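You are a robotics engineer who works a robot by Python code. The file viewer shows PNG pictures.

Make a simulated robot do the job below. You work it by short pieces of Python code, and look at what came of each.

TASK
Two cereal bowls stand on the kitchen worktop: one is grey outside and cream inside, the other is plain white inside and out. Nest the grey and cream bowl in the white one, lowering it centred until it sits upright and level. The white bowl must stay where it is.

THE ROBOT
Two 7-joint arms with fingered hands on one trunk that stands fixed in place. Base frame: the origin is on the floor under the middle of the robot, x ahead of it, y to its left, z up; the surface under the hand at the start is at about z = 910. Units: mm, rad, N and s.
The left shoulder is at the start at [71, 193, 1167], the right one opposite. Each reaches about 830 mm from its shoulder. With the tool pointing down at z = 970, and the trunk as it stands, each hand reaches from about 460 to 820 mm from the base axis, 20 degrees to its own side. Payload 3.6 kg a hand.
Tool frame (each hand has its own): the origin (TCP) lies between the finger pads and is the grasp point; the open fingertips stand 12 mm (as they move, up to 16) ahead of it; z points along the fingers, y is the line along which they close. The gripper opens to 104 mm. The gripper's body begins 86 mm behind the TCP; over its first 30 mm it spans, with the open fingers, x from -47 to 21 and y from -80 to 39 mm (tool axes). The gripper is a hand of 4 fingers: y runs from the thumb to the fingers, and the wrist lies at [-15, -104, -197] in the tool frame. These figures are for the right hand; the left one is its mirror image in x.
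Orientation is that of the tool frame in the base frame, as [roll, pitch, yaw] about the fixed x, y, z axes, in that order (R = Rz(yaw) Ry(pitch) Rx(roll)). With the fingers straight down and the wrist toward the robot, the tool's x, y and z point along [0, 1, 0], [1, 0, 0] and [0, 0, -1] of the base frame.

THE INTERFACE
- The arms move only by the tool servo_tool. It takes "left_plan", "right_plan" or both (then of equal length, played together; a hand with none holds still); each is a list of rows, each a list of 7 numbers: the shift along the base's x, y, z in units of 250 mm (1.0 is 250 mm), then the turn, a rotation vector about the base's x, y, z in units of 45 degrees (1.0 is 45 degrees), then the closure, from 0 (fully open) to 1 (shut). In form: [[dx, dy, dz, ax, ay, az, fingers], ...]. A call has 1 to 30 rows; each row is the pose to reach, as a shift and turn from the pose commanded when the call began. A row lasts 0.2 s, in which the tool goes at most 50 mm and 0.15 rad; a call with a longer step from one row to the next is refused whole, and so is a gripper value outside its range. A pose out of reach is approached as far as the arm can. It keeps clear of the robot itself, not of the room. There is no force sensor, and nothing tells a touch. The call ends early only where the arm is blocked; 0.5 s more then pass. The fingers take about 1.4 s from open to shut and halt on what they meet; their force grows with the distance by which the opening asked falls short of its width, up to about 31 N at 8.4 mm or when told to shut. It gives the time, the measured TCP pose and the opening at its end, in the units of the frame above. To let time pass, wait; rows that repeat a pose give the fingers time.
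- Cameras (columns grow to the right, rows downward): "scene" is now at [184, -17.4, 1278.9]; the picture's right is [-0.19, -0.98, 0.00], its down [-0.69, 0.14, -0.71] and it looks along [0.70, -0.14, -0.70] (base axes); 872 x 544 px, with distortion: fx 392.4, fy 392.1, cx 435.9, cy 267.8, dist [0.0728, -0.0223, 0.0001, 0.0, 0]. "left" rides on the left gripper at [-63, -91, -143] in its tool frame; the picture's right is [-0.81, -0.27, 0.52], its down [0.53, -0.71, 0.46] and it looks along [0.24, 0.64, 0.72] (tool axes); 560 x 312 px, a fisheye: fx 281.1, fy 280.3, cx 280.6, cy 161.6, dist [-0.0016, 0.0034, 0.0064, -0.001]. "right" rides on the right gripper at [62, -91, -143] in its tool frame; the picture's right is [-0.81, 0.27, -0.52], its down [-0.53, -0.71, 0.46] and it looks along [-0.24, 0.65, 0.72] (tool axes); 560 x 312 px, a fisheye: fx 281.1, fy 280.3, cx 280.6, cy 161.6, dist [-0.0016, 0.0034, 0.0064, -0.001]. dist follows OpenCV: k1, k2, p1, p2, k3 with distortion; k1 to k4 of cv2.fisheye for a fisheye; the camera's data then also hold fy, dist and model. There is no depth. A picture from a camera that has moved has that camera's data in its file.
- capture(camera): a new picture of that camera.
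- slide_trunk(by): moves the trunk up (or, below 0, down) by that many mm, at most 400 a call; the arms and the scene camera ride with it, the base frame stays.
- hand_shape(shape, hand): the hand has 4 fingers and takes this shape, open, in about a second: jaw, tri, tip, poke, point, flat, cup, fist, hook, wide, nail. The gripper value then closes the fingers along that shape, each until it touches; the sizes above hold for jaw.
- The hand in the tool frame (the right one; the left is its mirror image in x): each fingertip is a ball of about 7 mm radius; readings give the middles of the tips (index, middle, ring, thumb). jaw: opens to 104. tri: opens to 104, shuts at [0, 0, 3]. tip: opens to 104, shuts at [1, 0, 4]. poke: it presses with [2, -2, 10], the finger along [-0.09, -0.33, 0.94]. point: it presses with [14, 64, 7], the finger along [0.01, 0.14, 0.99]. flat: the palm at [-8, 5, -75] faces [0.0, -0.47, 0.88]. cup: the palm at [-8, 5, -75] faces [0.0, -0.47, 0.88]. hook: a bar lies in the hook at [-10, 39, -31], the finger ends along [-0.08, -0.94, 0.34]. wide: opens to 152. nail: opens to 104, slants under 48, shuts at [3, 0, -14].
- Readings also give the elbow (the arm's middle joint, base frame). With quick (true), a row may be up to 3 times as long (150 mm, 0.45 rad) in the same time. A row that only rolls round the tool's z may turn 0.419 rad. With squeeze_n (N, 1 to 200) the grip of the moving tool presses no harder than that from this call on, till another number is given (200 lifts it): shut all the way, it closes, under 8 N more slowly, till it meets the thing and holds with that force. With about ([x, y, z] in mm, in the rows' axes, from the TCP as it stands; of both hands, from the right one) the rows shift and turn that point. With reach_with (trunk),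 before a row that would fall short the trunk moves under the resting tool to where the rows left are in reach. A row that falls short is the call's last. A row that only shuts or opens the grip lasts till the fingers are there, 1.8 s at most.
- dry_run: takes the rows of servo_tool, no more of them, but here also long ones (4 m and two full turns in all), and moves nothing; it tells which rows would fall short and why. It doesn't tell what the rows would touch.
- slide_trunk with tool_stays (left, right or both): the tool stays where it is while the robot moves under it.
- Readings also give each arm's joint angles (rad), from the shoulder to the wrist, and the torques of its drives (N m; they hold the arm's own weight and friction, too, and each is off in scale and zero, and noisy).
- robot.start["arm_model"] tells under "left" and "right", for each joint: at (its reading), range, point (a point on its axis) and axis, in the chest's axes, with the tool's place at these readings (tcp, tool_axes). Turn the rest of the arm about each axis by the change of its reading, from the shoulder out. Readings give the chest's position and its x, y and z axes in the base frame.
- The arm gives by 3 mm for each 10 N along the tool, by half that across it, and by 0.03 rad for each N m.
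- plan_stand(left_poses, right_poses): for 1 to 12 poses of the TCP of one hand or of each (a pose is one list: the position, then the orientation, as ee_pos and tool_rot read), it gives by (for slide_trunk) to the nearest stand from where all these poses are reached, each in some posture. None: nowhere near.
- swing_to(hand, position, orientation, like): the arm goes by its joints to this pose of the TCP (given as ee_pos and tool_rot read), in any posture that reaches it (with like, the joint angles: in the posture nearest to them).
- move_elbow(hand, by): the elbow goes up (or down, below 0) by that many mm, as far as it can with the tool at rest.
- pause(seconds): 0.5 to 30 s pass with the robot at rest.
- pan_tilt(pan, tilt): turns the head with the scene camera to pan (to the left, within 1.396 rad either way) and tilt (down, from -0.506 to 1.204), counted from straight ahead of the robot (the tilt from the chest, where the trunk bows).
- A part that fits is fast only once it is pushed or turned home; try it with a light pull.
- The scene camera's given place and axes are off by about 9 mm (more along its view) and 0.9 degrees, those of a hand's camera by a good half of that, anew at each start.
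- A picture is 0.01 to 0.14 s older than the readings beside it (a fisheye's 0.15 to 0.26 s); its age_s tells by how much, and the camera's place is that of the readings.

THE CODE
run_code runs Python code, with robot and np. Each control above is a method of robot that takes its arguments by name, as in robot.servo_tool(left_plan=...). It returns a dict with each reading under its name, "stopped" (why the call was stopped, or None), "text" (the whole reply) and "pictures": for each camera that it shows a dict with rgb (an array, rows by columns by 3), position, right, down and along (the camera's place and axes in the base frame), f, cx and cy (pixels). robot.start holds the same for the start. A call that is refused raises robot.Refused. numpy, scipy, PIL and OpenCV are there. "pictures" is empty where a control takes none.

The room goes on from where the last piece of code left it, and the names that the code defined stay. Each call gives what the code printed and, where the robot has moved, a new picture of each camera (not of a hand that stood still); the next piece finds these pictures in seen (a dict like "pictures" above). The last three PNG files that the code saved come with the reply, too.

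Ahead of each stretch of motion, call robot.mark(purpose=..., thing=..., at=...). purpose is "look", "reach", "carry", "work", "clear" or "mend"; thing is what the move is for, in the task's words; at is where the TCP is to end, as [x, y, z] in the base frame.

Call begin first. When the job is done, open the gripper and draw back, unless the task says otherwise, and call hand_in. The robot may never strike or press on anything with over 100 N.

Request:
begin()

```text
The code runs in /workdir/runs/start0.
clock: 0.0
left_ee_pos: [502.3, 185.8, 1229.5]
left_tool_rot: [3.141, 0.003, 1.57]
left_gripper_width: 103.6
left_shape: jaw
left_fingertips: [[-7.0, 57.4, 2.9], [11.3, 59.7, 4.0], [28.2, 59.7, -0.5], [0.6, -59.3, 1.7]]
left_joint angles: [2.196, 0.73, -0.826, 1.806, 1.262, -2.011, 0.866]
left_joint torques: [13.09, -1.13, 4.35, -1.97, -0.67, 0.51, 0.13]
left_elbow: [310.8, 385.5, 1218.4]
right_ee_pos: [427.1, -243.8, 1257.6]
right_tool_rot: [3.141, 0.0, 1.574]
right_gripper_width: 103.5
right_shape: jaw
right_fingertips: [[5.4, 57.9, 3.7], [-11.0, 59.3, 4.3], [-27.5, 59.0, 0.3], [1.2, -59.4, 2.1]]
right_joint angles: [0.501, 2.271, 0.607, 1.939, 2.046, -1.25, 0.709]
right_joint torques: [5.83, 6.98, 4.24, -4.31, -0.37, 0.58, 0.05]
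right_elbow: [92.1, -421.6, 1379.7]
trunk travel left (down, up): [-400.0, 136.0]
chest position: [53.1, -0.1, 1177.0]
chest axes: [[0.8808, 0.0003, -0.4734], [-0.0004, 1.0, 0.0], [0.4734, 0.0002, 0.8808]]
head pan, tilt: [-0.195, 0.78]
at 0 s; pictures: scene, right, left
```

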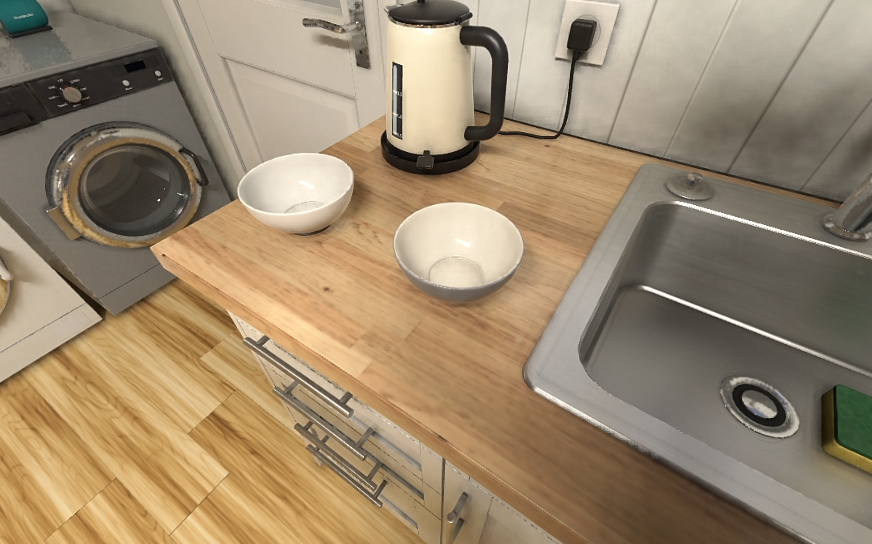

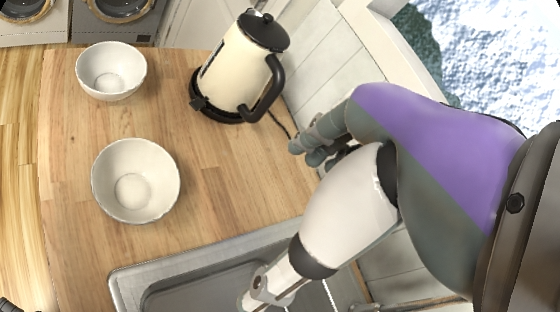

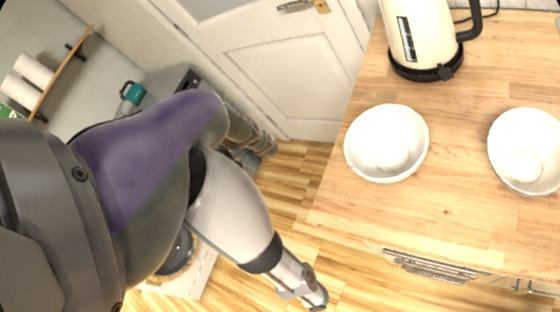

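```python
import cv2, json
from PIL import Image
S=robot.start
print(S.keys())
for k,p in S['pictures'].items():
    print(k,{a:(b if a!='rgb' else b.shape) for a,b in p.items()})
print(S['arm_model'])
im=S['pictures']['scene']['rgb']
Image.fromarray(im[120:330,210:560]).resize((1400,840),Image.LANCZOS).save('s.png')
im=S['pictures']['right']['rgb']
Image.fromarray(im[20:250,40:240]).resize((1000,1150),Image.LANCZOS).save('r.png')
im=S['pictures']['left']['rgb']
Image.fromarray(im[80:220,320:560]).resize((1200,700),Image.LANCZOS).save('l.png')
```

```text
dict_keys(['stopped', 'text', 'clock', 'left_ee_pos', 'left_tool_rot', 'left_gripper_width', 'left_shape', 'left_fingertips', 'left_joint angles', 'left_joint torques', 'left_elbow', 'right_ee_pos', 'right_tool_rot', 'right_gripper_width', 'right_shape', 'right_fingertips', 'right_joint angles', 'right_joint torques', 'right_elbow', 'trunk travel left (down, up)', 'chest position', 'chest axes', 'head pan, tilt', 'pictures', 'arm_model'])
scene {'position': array([ 184. ,  -17.4, 1278.9]), 'right': array([-0.193 , -0.9812,  0.    ]), 'down': array([-0.6905,  0.1358, -0.7105]), 'along': array([ 0.6971, -0.1372, -0.7037]), 'f': 392.4, 'cx': 435.9, 'cy': 267.8, 'fy': 392.1, 'dist': array([ 0.0728, -0.0223,  0.0001,  0.    ,  0.    ]), 'model': 'radial', 'age_s': 0.126, 'rgb': (544, 872, 3)}
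right {'position': array([ 336.2, -181.1, 1403.3]), 'right': array([ 0.2751, -0.8109,  0.5165]), 'down': array([-0.7127, -0.5326, -0.4565]), 'along': array([ 0.6453, -0.2426, -0.7244]), 'f': 281.1, 'cx': 280.6, 'cy': 161.6, 'fy': 280.3, 'dist': array([-0.0016,  0.0034,  0.0064, -0.001 ]), 'model': 'fisheye', 'age_s': 0.186, 'rgb': (312, 560, 3)}
left {'position': array([ 411.9,  124.7, 1372.2]), 'right': array([-0.2735, -0.8114, -0.5164]), 'down': array([-0.714 ,  0.5311, -0.4562]), 'along': array([ 0.6445,  0.244 , -0.7246]), 'f': 281.1, 'cx': 280.6, 'cy': 161.6, 'fy': 280.3, 'dist': array([-0.0016,  0.0034,  0.0064, -0.001 ]), 'model': 'fisheye', 'age_s': 0.219, 'rgb': (312, 560, 3)}
{'left': {'at': [2.1951, 0.72937, -0.82502, 1.80694, 1.26205, -2.0101, 0.86568], 'range': [[-1.15192, 2.96706], [-0.40143, 2.56563], [-2.56563, 2.56563], [0.03491, 2.51327], [-2.86234, 2.86234], [-2.00713, 2.00713], [-3.00197, 3.00197]], 'point': [[20.0, 124.6, 0.0], [20.0, 192.6, 0.0], [76.6, 255.0, 40.8], [208.7, 384.6, 160.4], [212.9, 336.3, 244.0], [185.3, 201.5, 383.4], [235.2, 201.4, 360.4]], 'axis': [[0.0, -1.0, 0.0], [-0.5846, 0.0, 0.8113], [-0.6049, -0.6664, -0.4359], [0.7963, -0.506, -0.3316], [0.1411, 0.6884, -0.7115], [-0.3185, -0.6489, -0.691], [-0.9084, 0.0006, 0.4181]], 'slides': [False, False, False, False, False, False, False], 'tcp': [370.7, 186.3, 259.2], 'tool_axes': [[0.0001, 1.0, -0.0012], [0.8806, 0.0005, 0.4738], [0.4738, -0.0011, -0.8806]]}, 'right': {'at': [0.50161, 2.27085, 0.6072, 1.93906, 2.045, -1.24948, 0.70878], 'range': [[-1.15192, 2.96706], [-0.40143, 2.56563], [-2.56563, 2.56563], [0.03491, 2.51327], [-2.86234, 2.86234], [-2.00713, 2.00713], [-3.00197, 3.00197]], 'point': [[20.0, -124.6, 0.0], [20.0, -192.6, 0.0], [-9.0, -264.2, 52.9], [-61.8, -420.5, 198.9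], [-10.7, -380.5, 270.5], [104.3, -259.4, 372.8], [154.3, -259.4, 349.8]], 'axis': [[0.0, -1.0, 0.0], [-0.8768, 0.0, -0.4809], [-0.3098, -0.7649, 0.5648], [-0.8024, 0.529, 0.2763], [0.5874, 0.6183, 0.5222], [0.2726, -0.7587, 0.5916], [0.9085, 0.0006, -0.4179]], 'slides': [False, False, False, False, False, False, False], 'tcp': [289.8, -244.3, 248.6], 'tool_axes': [[-0.0008, 1.0, -0.0004], [0.8805, 0.0009, 0.474], [0.474, 0.0001, -0.8805]]}}
at 0 s; pictures: s.png, r.png, l.png
```

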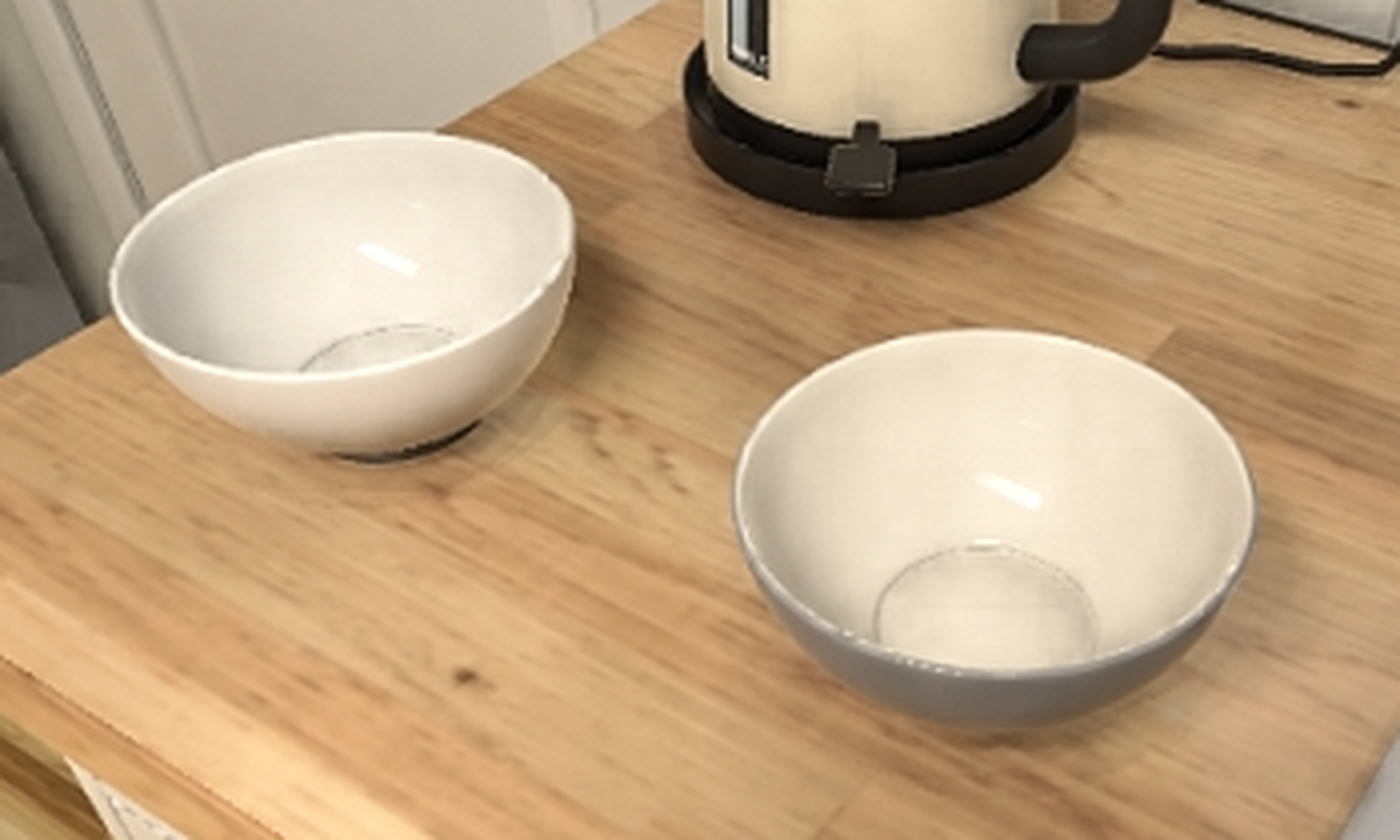

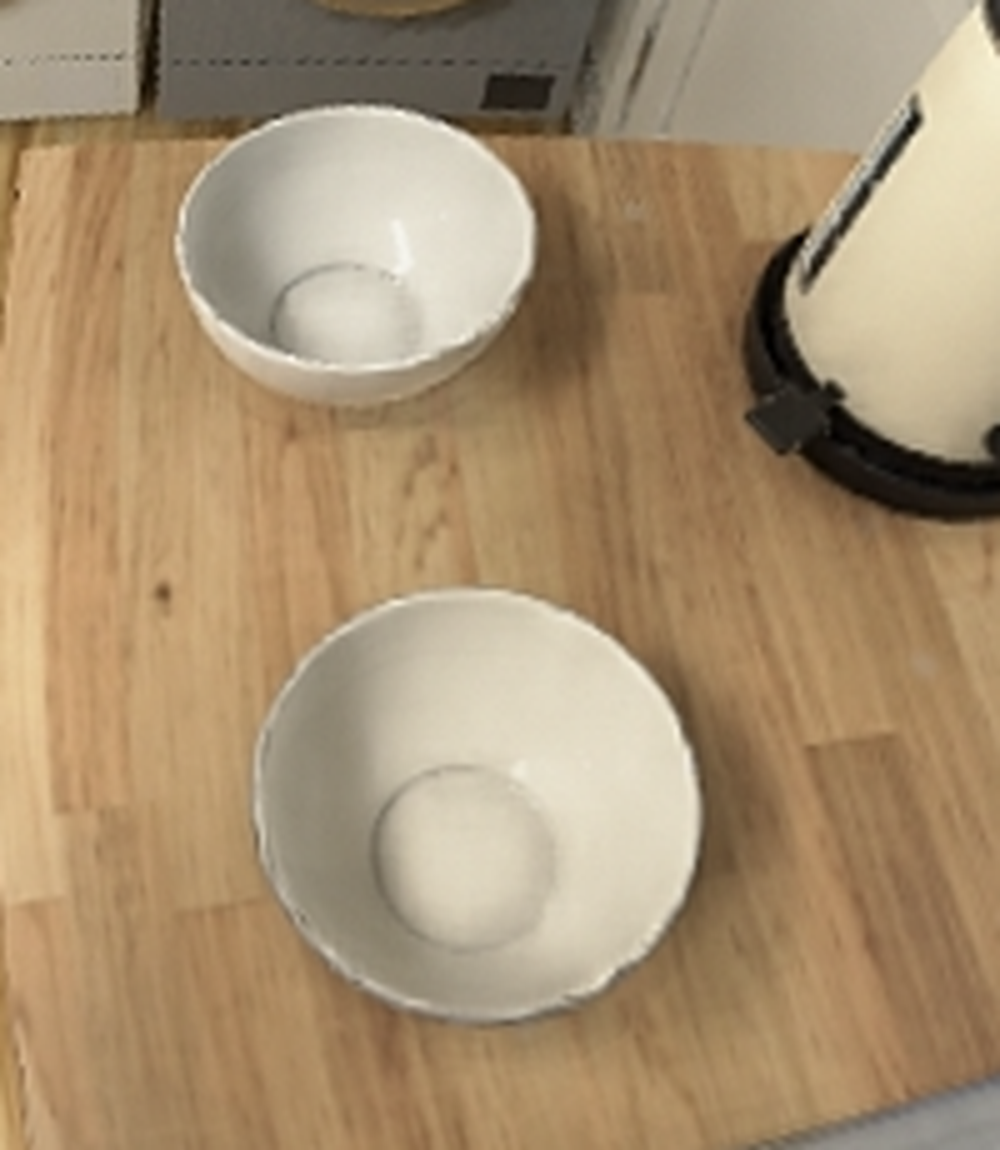

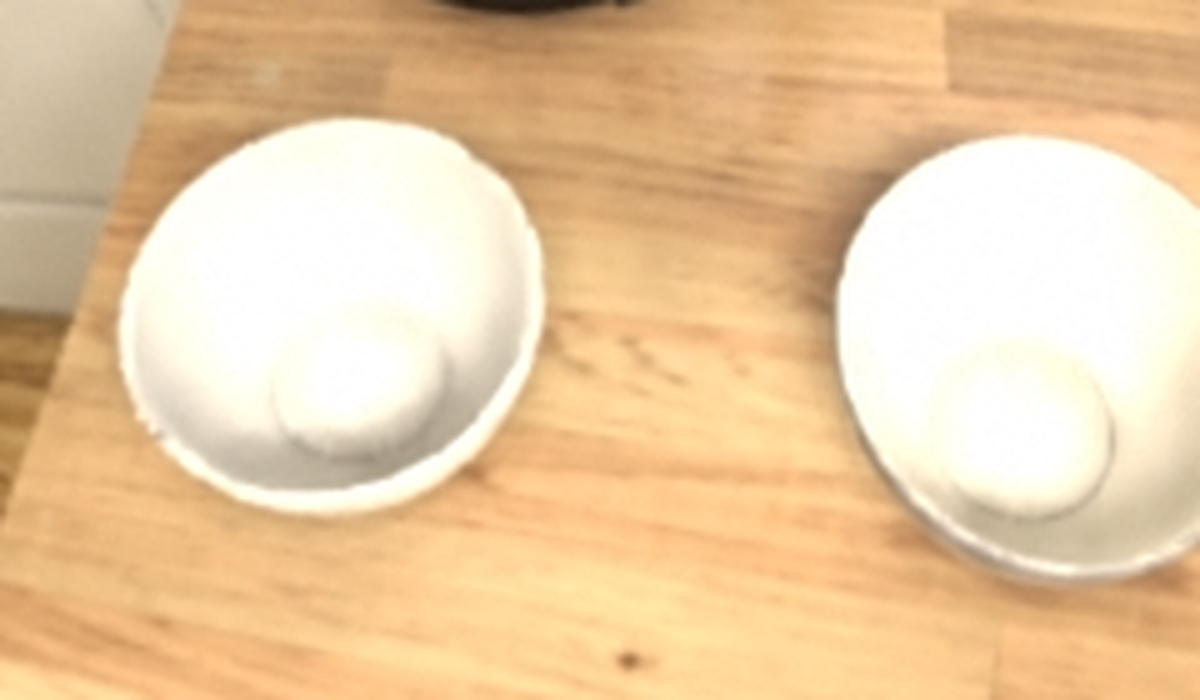

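```python
from scipy.optimize import least_squares
from scipy.spatial.transform import Rotation as Rot
def camR(p):
    R=np.array([p['right'],p['down'],p['along']],float)
    u,s,vt=np.linalg.svd(R); return u@vt
def proj(p,X,d=None):
    X=np.atleast_2d(X).astype(float); R=camR(p); c=np.array(p['position'],float)
    if d is not None:
        c=c+d[:3]; R=R@Rot.from_rotvec(d[3:]).as_matrix().T
    Y=(X-c)@R.T
    k=p['dist']
    if p['model']=='fisheye':
        r=np.hypot(Y[:,0],Y[:,1]); th=np.arctan2(r,Y[:,2])
        td=th*(1+k[0]*th**2+k[1]*th**4+k[2]*th**6+k[3]*th**8)
        x=Y[:,0]/np.maximum(r,1e-9)*td; y=Y[:,1]/np.maximum(r,1e-9)*td
    else:
        x=Y[:,0]/Y[:,2]; y=Y[:,1]/Y[:,2]; r2=x*x+y*y
        f=1+k[0]*r2+k[1]*r2**2+k[4]*r2**3
        x,y=x*f+2*k[2]*x*y+k[3]*(r2+2*x*x), y*f+k[2]*(r2+2*y*y)+2*k[3]*x*y
    return np.c_[x*p['f']+p['cx'],y*p['fy']+p['cy']]
def ray(p,uv,d=None):
    uv=np.atleast_2d(uv).astype(float); K=np.array([[p['f'],0,p['cx']],[0,p['fy'],p['cy']],[0,0,1]])
    if p['model']=='fisheye': n=cv2.fisheye.undistortPoints(uv[:,None],K,np.array(p['dist'],float))[:,0]
    else: n=cv2.undistortPoints(uv[:,None],K,np.array(p['dist'],float))[:,0]
    R=camR(p); c=np.array(p['position'],float)
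    if d is not None:
        c=c+d[:3]; R=R@Rot.from_rotvec(d[3:]).as_matrix().T
    v=np.c_[n,np.ones(len(n))]@R
    return c,v/np.linalg.norm(v,axis=1)[:,None]
def onz(p,uv,z,d=None):
    c,v=ray(p,uv,d); return c+v*((z-c[2])/v[:,2])[:,None]
P0=S['pictures']
def up(pts,s,ox,oy): return (np.array(pts,float)+0.5)/s-0.5+[ox,oy]
obs={
('scene','W'):up([(113,285),(135,228),(200,178),(280,146),(380,133),(460,140),(530,167),(568,210),(568,250),(530,298),(460,342),(380,368),(290,378),(200,368),(140,335)],4,210,120),
('scene','G'):up([(737,500),(760,428),(820,372),(900,341),(985,331),(1080,344),(1160,379),(1225,437),(1253,510),(1235,575),(1180,628),(1100,662),(1000,675),(900,660),(820,622),(762,565)],4,210,120),
('right','W'):up([(180,245),(200,180),(270,125),(360,106),(440,122),(510,175),(533,240),(515,298),(450,350),(360,371),(270,352),(205,305)],5,40,20),
('right','G'):up([(257,800),(278,705),(340,630),(410,598),(480,591),(570,615),(650,680),(698,790),(680,890),(620,970),(550,1008),(480,1018),(380,992),(300,920)],5,40,20),
('left','W'):up([(124,335),(150,240),(240,155),(350,122),(450,145),(520,210),(540,290),(515,370),(440,460),(320,500),(220,480),(150,420)],5,320,80),
('left','G'):up([(840,310),(870,215),(940,155),(1030,138),(1120,160),(1190,210),(855,410),(920,510),(1000,558),(1080,572),(1170,550)],5,320,80)}
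for (c,b),uv in obs.items():
    for z in (970,980,990):
        X=onz(P0[c],uv,z)
        r=least_squares(lambda q:np.hypot(X[:,0]-q[0],X[:,1]-q[1])-q[2],[*X[:,:2].mean(0),70])
        print(c,b,z,r.x.round(1),r.fun.std().round(2))
```

```text
scene W 970 [701.5  82.7  78. ] 0.77
scene W 980 [684.7  79.4  75.4] 0.75
scene W 990 [668.   76.2  72.9] 0.72
scene G 970 [ 530.7 -112.6   77.1] 0.7
scene G 980 [ 519.5 -109.5   74.6] 0.68
scene G 990 [ 508.3 -106.4   72.1] 0.65
right W 970 [690.   86.8  76.9] 0.73
right W 980 [681.8  80.6  75.1] 0.71
right W 990 [673.6  74.4  73.3] 0.69
right G 970 [ 520.2 -104.8   75.7] 0.53
right G 980 [ 515.9 -106.6   74. ] 0.52
right G 990 [ 511.7 -108.3   72.2] 0.51
left W 970 [683.4  71.8  74.5] 0.63
left W 980 [676.7  73.1  72.7] 0.61
left W 990 [669.9  74.4  70.8] 0.59
left G 970 [ 520.4 -115.1   74.5] 0.72
left G 980 [ 517.7 -109.1   72.6] 0.7
left G 990 [ 515.  -103.2   70.8] 0.68
at 0 s; pictures: none, as the robot has not moved
```

```python
big=lambda im,box,s:Image.fromarray(im[box[1]:box[3],box[0]:box[2]]).resize(((box[2]-box[0])*s,(box[3]-box[1])*s),Image.BICUBIC)
# average several pictures (robot stands)
avg={}
for c in ('scene','left','right'):
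    a=[robot.capture(camera=c)['pictures'][c] for i in range(4)]
    avg[c]=dict(a[0]); avg[c]['rgb']=np.mean([x['rgb'] for x in a],0).astype(np.uint8)
    print(c,[x['position'] for x in a])
big(avg['scene']['rgb'],(228,143,368,243),10).save('s1.png')
big(avg['scene']['rgb'],(385,193,535,313),10).save('s2.png')
big(avg['right']['rgb'],(0,0,560,312),3).save('r.png')
```

```text
scene [array([ 184. ,  -17.4, 1278.9]), array([ 184. ,  -17.4, 1278.9]), array([ 184. ,  -17.4, 1278.9]), array([ 184. ,  -17.4, 1278.9])]
left [array([ 411.9,  124.7, 1372.2]), array([ 411.9,  124.7, 1372.2]), array([ 411.9,  124.7, 1372.2]), array([ 411.9,  124.7, 1372.2])]
right [array([ 336.2, -181.1, 1403.3]), array([ 336.2, -181.1, 1403.3]), array([ 336.2, -181.1, 1403.3]), array([ 336.2, -181.1, 1403.3])]
at 0 s; pictures: s1.png, s2.png, r.png
```

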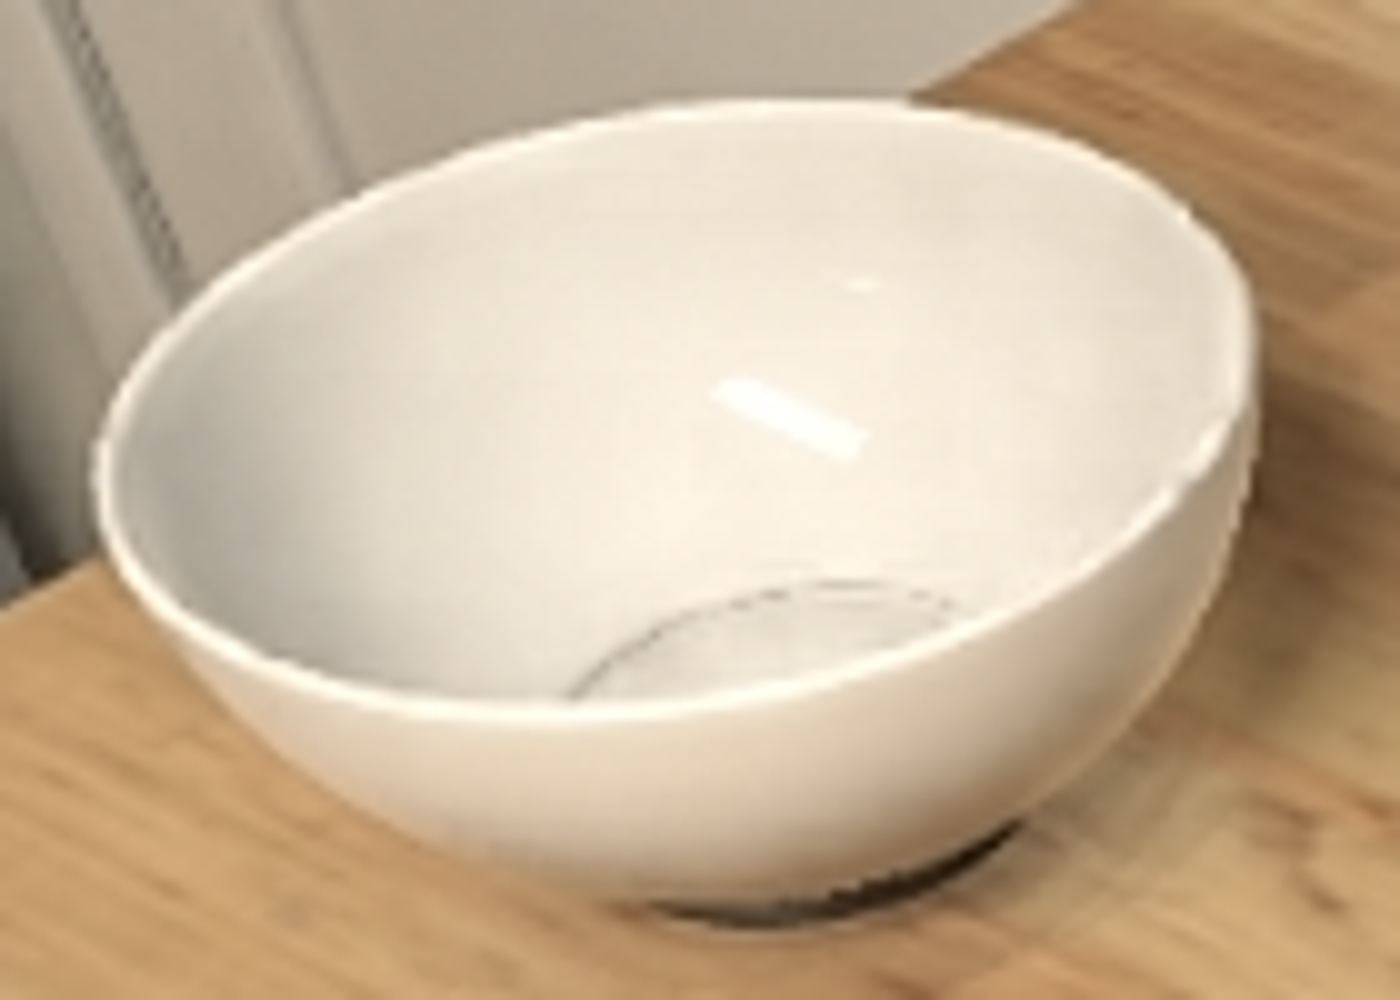

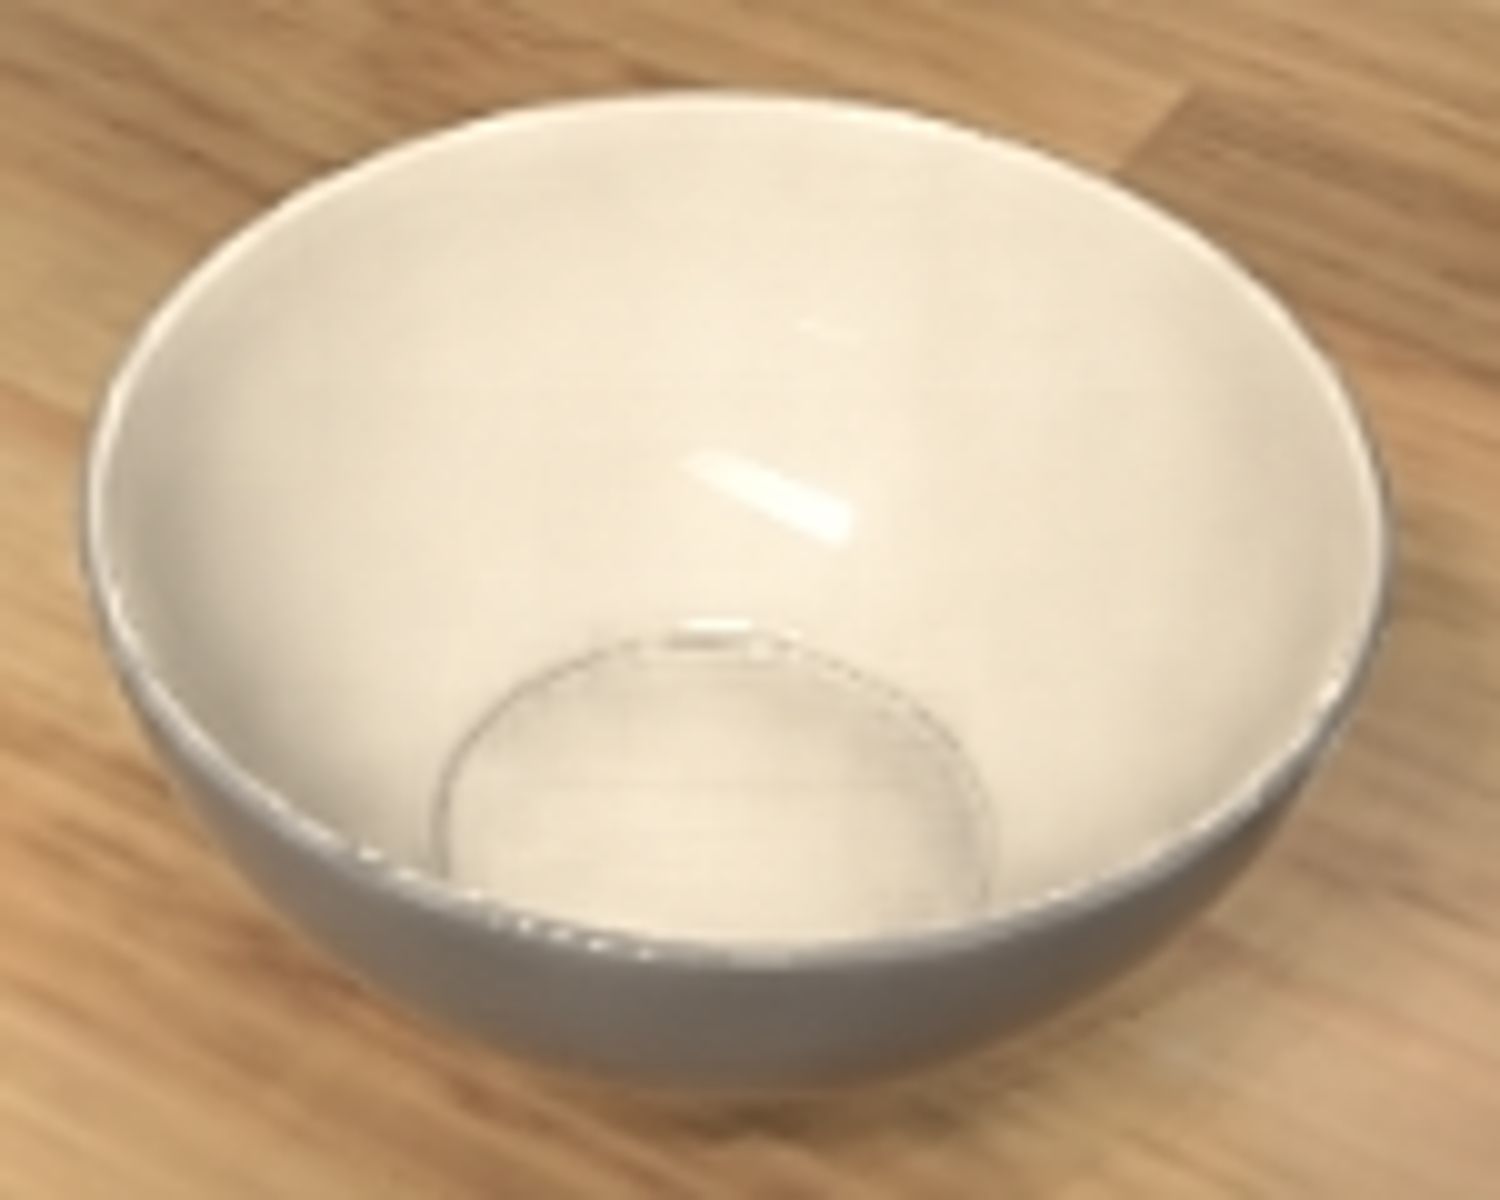

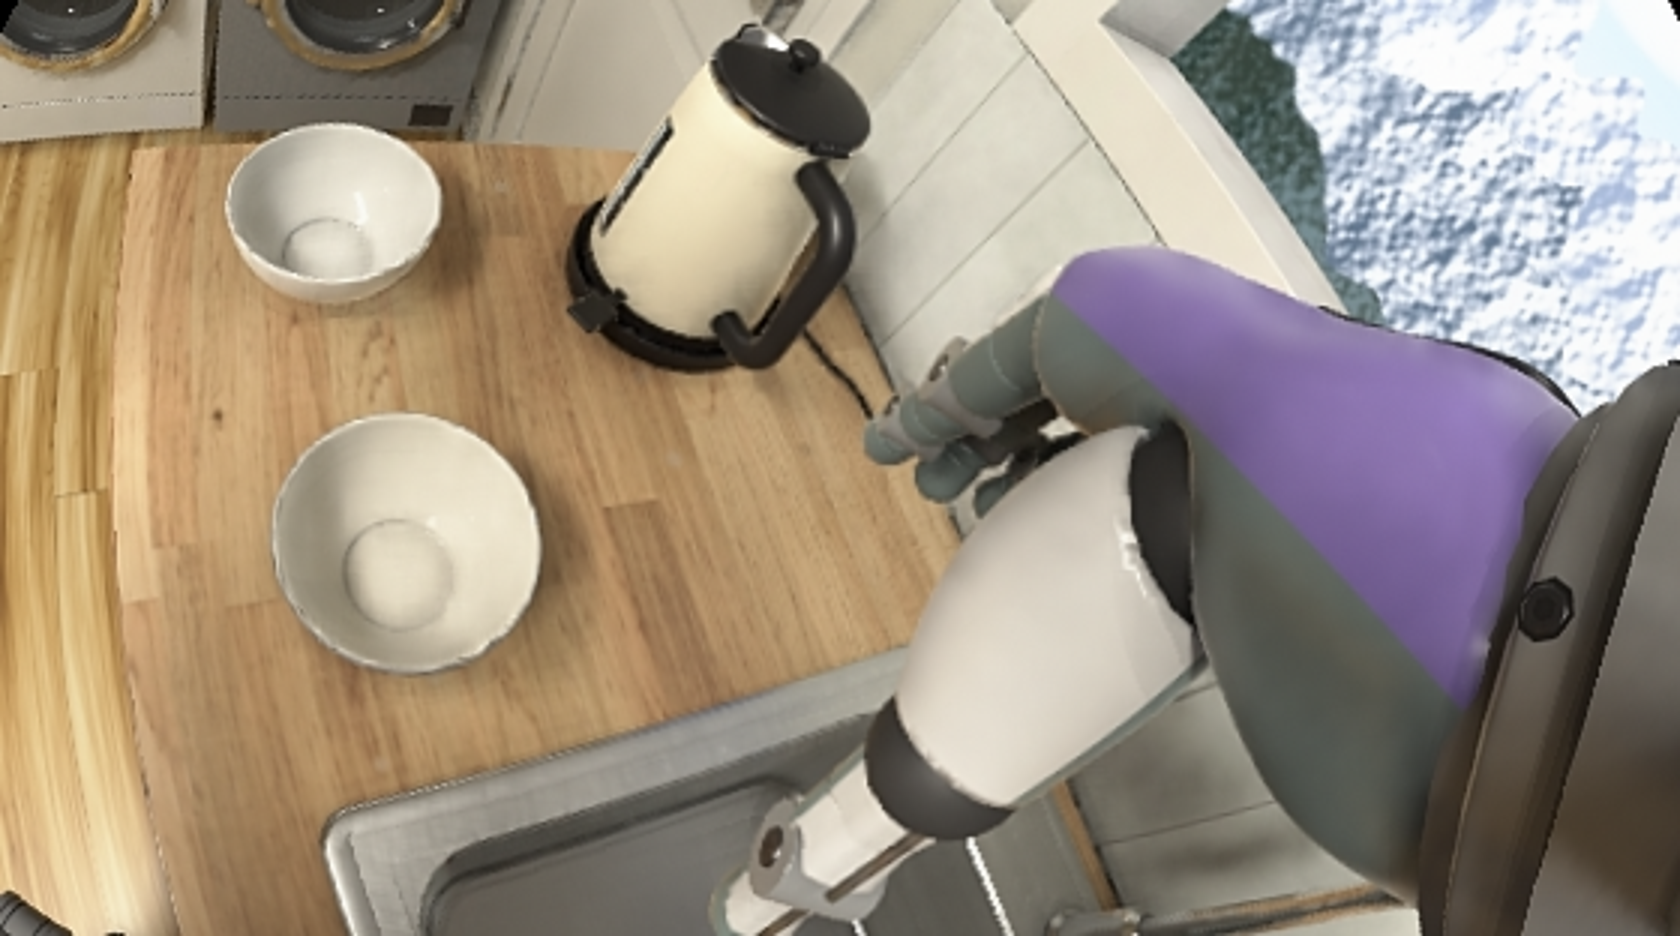

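```python
obs[('scene','W')]=up([(105,480),(135,375),(230,275),(400,182),(600,122),(800,105),(1000,130),(1150,197),(1225,275),(1245,360),(1200,460),(1090,570),(950,635),(780,690),(600,714),(400,702),(250,655),(140,580)],10,228,143)
obs[('scene','G')]=up([(95,500),(125,375),(220,255),(380,158),(560,110),(730,97),(920,120),(1100,180),(1260,295),(1350,420),(1383,540),(1345,680),(1240,805),(1060,905),(900,948),(750,958),(560,937),(370,862),(220,770),(120,625)],10,385,193)
obs[('scene','Gb')]=up([(440,830),(465,755),(530,688),(620,645),(720,635),(820,658),(910,705),(970,775),(990,850)],10,385,193)
obs[('scene','Wb')]=up([(570,695),(640,642),(740,600),(850,583),(940,598)],10,228,143)
obs[('right','Gb')]=up([(374,855),(395,795),(460,765),(525,790),(553,860),(525,928),(465,952),(400,922)],5,40,20)
obs[('right','Wb')]=up([(274,320),(300,278),(350,264),(400,280),(422,320)],5,40,20)
obs[('left','Gb')]=up([(932,430),(960,490),(1020,517),(1085,490),(1112,430),(1085,365),(1020,340)],5,320,80)
obs[('left','Wb')]=up([(275,395),(300,445),(350,458),(415,430),(447,370),(420,320)],5,320,80)
# worktop points
pts=[{'scene':up([(466,677)],4,210,120)[0],'right':up([(163,592)],5,40,20)[0],'left':up([(628,660)],5,320,80)[0]},
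     {'scene':up([(1190,90)],10,385,193)[0],'right':up([(893,733)],5,40,20)[0]},
     {'scene':up([(1140,272)],4,210,120)[0],'right':up([(925,665)],5,40,20)[0]},
     {'right':up([(635,210)],5,40,20)[0],'left':up([(265,72)],5,320,80)[0]},
     {'right':up([(805,747)],5,40,20)[0],'left':up([(946,88)],5,320,80)[0]},
     {'scene':np.array([150.5,247.5]),'right':up([(22,150)],5,40,20)[0]}]
for p in pts: print({c:onz(P0[c],u,910)[0].round(1).tolist() for c,u in p.items()})
cams=['scene','right','left']
def circ_res(p,uv,C,r,d):
    X=onz(p,uv,C[2],d); a=np.arctan2(X[:,1]-C[1],X[:,0]-C[0])
    f=lambda a:proj(p,np.c_[C[0]+r*np.cos(a),C[1]+r*np.sin(a),np.full(len(a),C[2])],d)
    q=f(a); t=f(a+1e-3)-q; t/=np.linalg.norm(t,axis=1)[:,None]
    e=uv-q; return e[:,0]*t[:,1]-e[:,1]*t[:,0]
def unpack(x):
    D={c:np.r_[x[6*i:6*i+3],x[6*i+3:6*i+6]/1000] for i,c in enumerate(cams)}
    G=x[18:24];W=x[24:30];zt=x[30];T=x[31:].reshape(-1,2)
    return D,G,W,zt,T
def res(x):
    D,G,W,zt,T=unpack(x); r=[]
    for (c,b),uv in obs.items():
        B=G if b[0]=='G' else W
        if len(b)==1: r+=list(circ_res(P0[c],uv,B[:3],B[3],D[c])/0.6)
        else: r+=list(circ_res(P0[c],uv,[B[0],B[1],B[4]],B[5],D[c])/0.7)
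    for p,t in zip(pts,T):
        for c,u in p.items(): r+=list((proj(P0[c],[*t,zt],D[c])[0]-u)/0.7)
    for c in cams:
        k=1 if c=='scene' else 0.55
        r+=list(D[c][:3]/(5.5*k))+list(D[c][3:]/(0.009*k))
    r.append((zt-910)/5)
    return np.array(r)
x0=np.r_[np.zeros(18),515,-107,982,74,920,33,676,76,982,74,920,33,910,np.array([onz(P0['right'],p['right'],910)[0,:2] for p in pts]).ravel()]
sol=least_squares(res,x0,loss='soft_l1')
D,G,W,zt,T=unpack(sol.x)
np.set_printoptions(suppress=True,precision=3,linewidth=150)
print(D);print('G',G,'W',W,'zt',zt,'rms',sol.fun.std())
cov=np.linalg.inv(sol.jac.T@sol.jac);print(np.sqrt(np.diag(cov))[18:31])
print('kettle',onz(P0['scene'],[(382,152),(430,174),(480,152)],zt+10,D['scene']))
```

```text
{'scene': [539.1, 53.7, 910.0], 'right': [536.5, 57.5, 910.0], 'left': [536.8, 48.4, 910.0]}
{'scene': [676.7, -224.8, 910.0], 'right': [668.3, -220.9, 910.0]}
{'scene': [717.8, -222.6, 910.0], 'right': [707.7, -218.3, 910.0]}
{'right': [847.0, 30.8, 910.0], 'left': [841.8, 23.1, 910.0]}
{'right': [639.2, -192.1, 910.0], 'left': [641.7, -195.7, 910.0]}
{'scene': [663.3, 285.4, 910.0], 'right': [664.0, 291.0, 910.0]}
{'scene': array([ 1.506, -1.238, -2.422,  0.   ,  0.008, -0.007]), 'right': array([ 1.387, -0.063, -2.094, -0.013,  0.004,  0.003]), 'left': array([-2.056,  0.434,  4.994,  0.002,  0.005, -0.003])}
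G [ 514.804 -112.126  977.706   73.62   920.121   34.034] W [676.804  73.051 977.655  73.587 920.78   33.256] zt 909.4633454145196 rms 0.5619433675693957
[3.525 2.709 3.801 0.753 4.256 0.485 4.876 2.975 3.909 0.798 4.423 0.658 4.31 ]
kettle [[ 839.314  -53.963  919.463]
 [ 751.631 -124.742  919.463]
 [ 804.742 -226.574  919.463]]
at 0 s; pictures: none, as the robot has not moved
```

```python
silW=up([(140,603),(200,672),(300,768),(400,835),(500,882),(600,905),(1258,420),(1245,510),(1215,600),(1160,690),(1080,775),(1020,822),(940,860),(850,892),(760,908)],10,228,143)
silG=up([(100,620),(150,730),(230,850),(330,955),(450,1035),(600,1085),(750,1100),(900,1075),(1050,1005),(1180,910),(1280,810),(1350,690),(1390,570)],10,385,193)
for z in range(978,910,-5):
    o=[]
    for s,B in((silW,W),(silG,G)):
        X=onz(P0['scene'],s,z,D['scene']); r=np.hypot(X[:,0]-B[0],X[:,1]-B[1]); o.append(np.sort(r)[:3].round(1))
    print(z,o)
X=onz(P0['scene'],up([(660,915),(760,930),(860,915),(950,878),(1020,828)],10,228,143),zt,D['scene']);print(np.hypot(X[:,0]-W[0],X[:,1]-W[1]))
def toolR(yaw,tilt):
    # yaw: heading of the fingers (deg), tilt: lean of z from straight down toward that heading
    R0=np.array([[0,1,0],[1,0,0],[0,0,-1]],float).T
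    return Rot.from_euler('z',yaw,degrees=True).as_matrix()@Rot.from_euler('y',-tilt,degrees=True).as_matrix()@R0
print(toolR(60,30))
def rpy(R): return Rot.from_matrix(R).as_euler('xyz')
for yaw in (40,60,80):
  for tilt in (20,30):
    u=np.array([np.cos(np.radians(yaw)),np.sin(np.radians(yaw)),0]);R=toolR(yaw,tilt)
    g=G[:3]-72*u-[0,0,10]; w=W[:3]-72*u+[0,0,8]
    print(yaw,tilt,robot.plan_stand(right_poses=[list(p)+list(rpy(R)) for p in (g,g+[0,0,100],w+[0,0,85],w)])['text'])
```

```text
978 [array([75.9, 77.9, 79. ]), array([74.5, 74.7, 75.1])]
973 [array([74.6, 75.5, 75.9]), array([73.6, 74.3, 74.6])]
968 [array([73.5, 74. , 74.1]), array([72.8, 72.9, 73.1])]
963 [array([71.8, 73.2, 73.6]), array([71.2, 71.4, 71.4])]
958 [array([70.9, 71.4, 71.6]), array([68.8, 69.8, 69.9])]
953 [array([68.7, 69.9, 70.2]), array([66.4, 67.5, 67.6])]
948 [array([66.4, 67.2, 67.6]), array([64.3, 64.3, 65.6])]
943 [array([63.9, 64.4, 64.8]), array([61.2, 62.5, 62.8])]
938 [array([60.6, 60.7, 61.5]), array([58.2, 59.1, 59.8])]
933 [array([56.4, 57.3, 57.4]), array([55.3, 55.5, 55.7])]
928 [array([51.3, 51.7, 51.8]), array([51.6, 51.6, 51.6])]
923 [array([45.1, 45.5, 45.8]), array([47.5, 47.6, 48. ])]
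918 [array([39. , 39.1, 39.6]), array([43.3, 43.6, 44.5])]
913 [array([32.6, 33.2, 33.5]), array([39.2, 39.6, 41.2])]
[34.058 34.133 33.723 33.513 34.547]
[[-0.866  0.433  0.25 ]
 [ 0.5    0.75   0.433]
 [ 0.     0.5   -0.866]]
40 20 by: 0.0
40 30 by: 0.0
60 20 by: 0.0
60 30 by: -100.0
80 20 by: None
80 30 by: -100.0
at 0 s; pictures: scene
```

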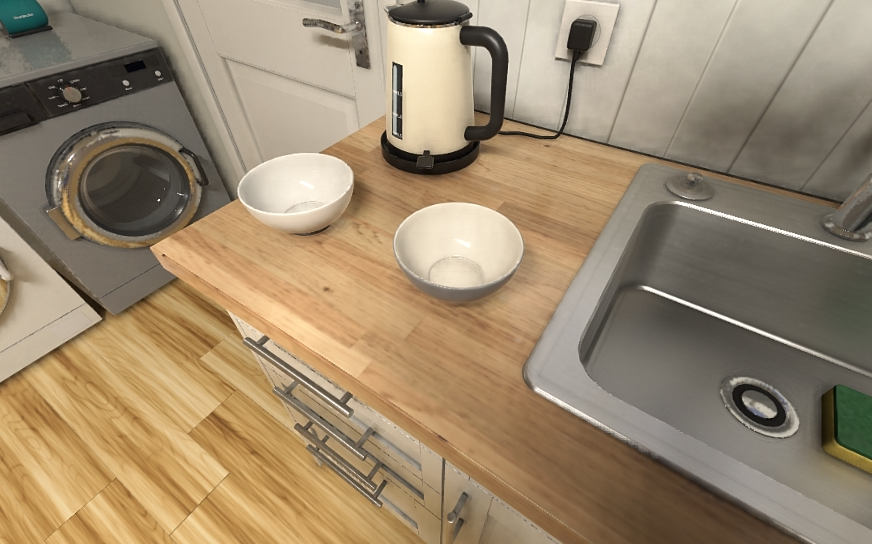

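```python
def pose(r,h='right'): return np.array(r[h+'_ee_pos'],float),Rot.from_euler('xyz',r[h+'_tool_rot']).as_matrix()
cmd=list(pose(S))
def row(p,R,g,base=None):
    b=base or cmd
    return [*((np.array(p)-b[0])/250),*(Rot.from_matrix(R@b[1].T).as_rotvec()/(np.pi/4)),float(g)]
for yaw in (30,40,50):
  for tilt in (30,):
    u=np.array([np.cos(np.radians(yaw)),np.sin(np.radians(yaw)),0]);R=toolR(yaw,tilt)
    g=G[:3]-72*u-[0,0,8]; w=W[:3]-72*u+[0,0,8]
    way=[g-60*R[:,2],g,g+[0,0,95],w+[0,0,80],w,w-70*R[:,2]]
    print(yaw,tilt,robot.dry_run(right_plan=[row(p,R,0.6) for p in way])['text'])
```

```text
30 30 right hand would fall short: row 1, 2, 3, 5 (row 1: joint 4 at its end (1 is at the shoulder); short by 94.0 mm and 0.262 rad; another posture of the arm reaches the last pose; with reach_with the robot looks for a place from which the rows are in reach)
right fingertips at the last pose, as now bent (base frame): [[625.0, 50.0, 1073.0], [634.0, 36.0, 1073.0], [641.0, 20.0, 1076.0], [540.0, -6.0, 1015.0]]
40 30 every row is in reach
right fingertips at the last pose, as now bent (base frame): [[630.0, 42.0, 1073.0], [641.0, 29.0, 1073.0], [651.0, 15.0, 1076.0], [555.0, -28.0, 1015.0]]
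50 30 every row is in reach
right fingertips at the last pose, as now bent (base frame): [[636.0, 34.0, 1073.0], [649.0, 24.0, 1073.0], [661.0, 12.0, 1076.0], [575.0, -48.0, 1015.0]]
at 0 s; pictures: scene
```

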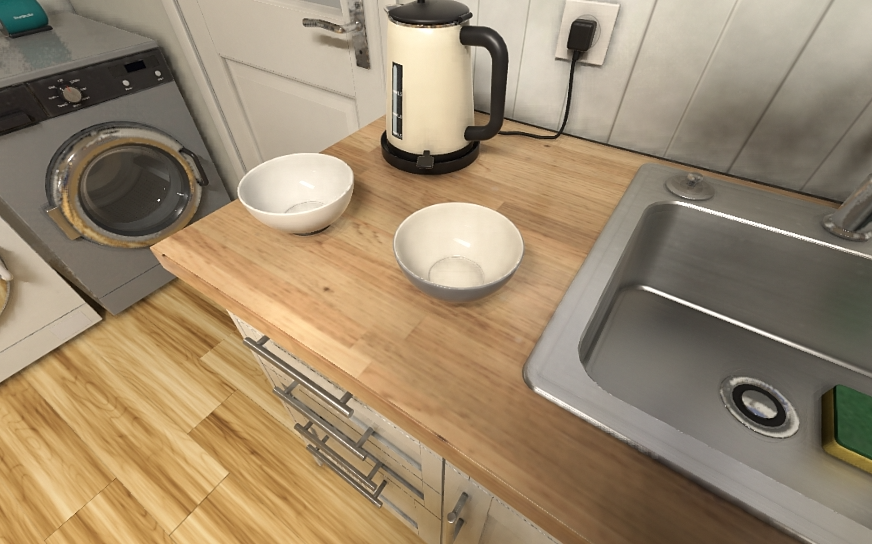

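```python
from scipy.spatial.transform import Slerp
def path(ways,n_list,g_list,g0):
    # ways: list of (p,R); smooth rows
    rows=[];p0,R0=cmd
    for (p,R),n,g in zip(ways,n_list,g_list):
        sl=Slerp([0,1],Rot.from_matrix([R0,R]))
        for i in range(1,n+1):
            t=i/n; s=t*t*(3-2*t)*0.6+0.4*t
            rows.append(row(p0+(p-p0)*s,sl(s).as_matrix(),g0+(g-g0)*t))
        p0,R0,g0=np.array(p),R,g
    return rows
def go(rows,**k):
    global last
    last=robot.servo_tool(right_plan=rows,**k)
    e=np.array(rows[-1]); cmd[0]=cmd[0]+e[:3]*250; cmd[1]=Rot.from_rotvec(e[3:6]*np.pi/4).as_matrix()@cmd[1]
    for key in ('stopped','clock','right_ee_pos','right_tool_rot','right_gripper_width','right_fingertips','right_joint angles','right_joint torques','right_elbow','chest position'): print(key,last.get(key))
    print('cmd',cmd[0],rpy(cmd[1]))
    return last
yaw=48;u=np.array([np.cos(np.radians(yaw)),np.sin(np.radians(yaw)),0]);Rg=toolR(yaw,30)
g=G[:3]-71.5*u-[0,0,7]
pre=g-45*Rg[:,2]
rows=path([(pre,Rg)],[11],[0.6],0)
t=robot.dry_run(right_plan=rows)['text'];print(t)
if 'every row' in t:
    robot.mark(purpose='reach',thing='grey and cream bowl',at=pre.tolist())
    r=robot.hand_shape(shape='tri',hand='right');print(r['right_fingertips'])
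    go(rows)
```

```text
every row is in reach
right fingertips at the last pose, as now bent (base frame): [[481.0, -140.0, 1036.0], [495.0, -151.0, 1036.0], [506.0, -163.0, 1040.0], [417.0, -220.0, 979.0]]
[[8.1, 58.1, 3.0], [-8.4, 58.5, 4.1], [-25.0, -7.0, -50.4], [1.2, -59.4, 2.1]]
stopped None
clock 3.8
right_ee_pos [451.2, -182.3, 1008.8]
right_tool_rot [2.617, -0.002, 2.407]
right_gripper_width 40.1
right_fingertips [[9.4, 27.6, 4.4], [-7.8, 26.8, 3.3], [-25.2, -6.5, -56.2], [-0.3, -25.7, 3.9]]
right_joint angles [0.106, 1.649, 0.201, 2.286, 1.88, -0.23, -0.401]
right_joint torques [7.09, 9.77, 5.69, 0.71, 0.11, 0.98, 0.07]
right_elbow [111.3, -501.1, 1183.4]
chest position [53.1, -0.1, 1177.0]
cmd [ 451.905 -181.982 1009.677] [2.618 0.    2.409]
at 4 s; pictures: scene, right
```

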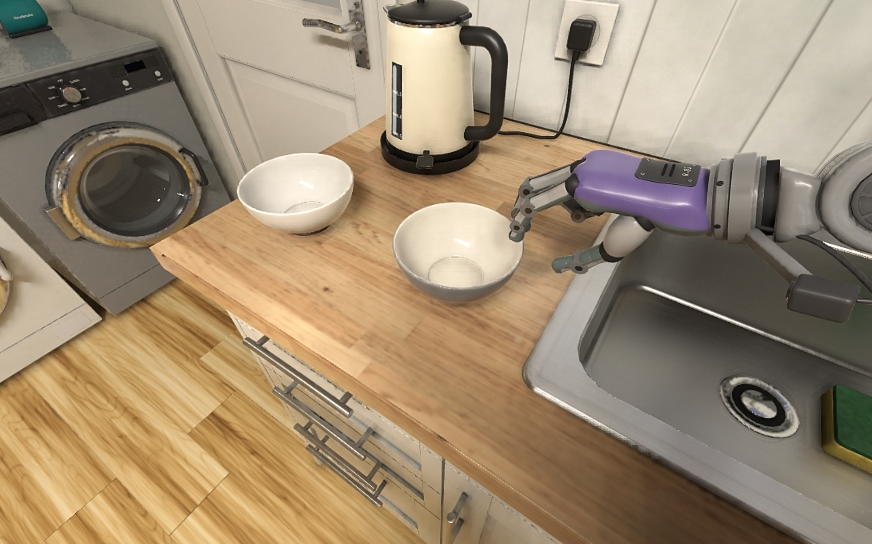

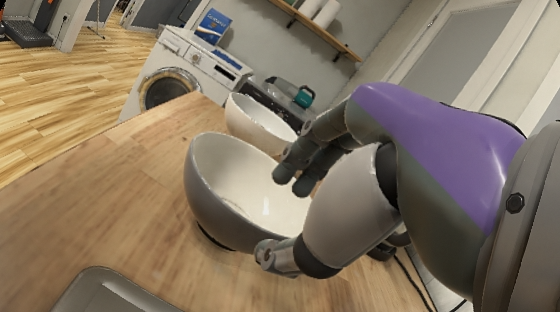

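```python
P1={c:robot.capture(camera=c)['pictures'][c] for c in cams}
r1=last
def tips(r):
    p,R=pose(r); return p+np.array(r['right_fingertips'])@R.T
def dfor(c,p):  # mount error carried along with the camera
    A=camR(p).T@camR(P0[c]); return np.r_[A@D[c][:3],A@D[c][3:]]
def circle(C,r,n=120):
    a=np.linspace(0,2*np.pi,n); return np.c_[C[0]+r*np.cos(a),C[1]+r*np.sin(a),np.full(n,C[2])]
def overlay(c,p,box,s,curves=(),balls=(),name='o.png'):
    im=np.array(big(p['rgb'],box,s)); d=dfor(c,p)
    f=lambda X:(proj(p,X,d)-[box[0],box[1]]+0.5)*s-0.5
    for X in curves:
        for q in f(X): cv2.circle(im,(int(q[0]),int(q[1])),1,(255,0,0),-1)
    for b in balls:
        q=f(b)[0]; rr=7/np.linalg.norm(b-p['position'])*p['f']*s
        cv2.circle(im,(int(q[0]),int(q[1])),int(rr),(0,255,0),1)
    Image.fromarray(im).save(name)
cv=[circle(G[:3],G[3]),circle(W[:3],W[3]),circle([G[0],G[1],zt],34)]
print(tips(r1))
overlay('right',P1['right'],(170,80,350,290),6,cv,tips(r1),'o1.png')
overlay('scene',P1['scene'],(470,140,660,300),7,cv,tips(r1),'o2.png')
overlay('left',P1['left'],(330,60,560,260),5,cv,tips(r1),'o3.png')
```

```text
[[ 461.728 -156.65  1018.834]
 [ 473.66  -169.102 1019.351]
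 [ 447.33  -224.316 1054.137]
 [ 437.798 -197.537  992.552]]
at 4 s; pictures: o1.png, o2.png, o3.png
```

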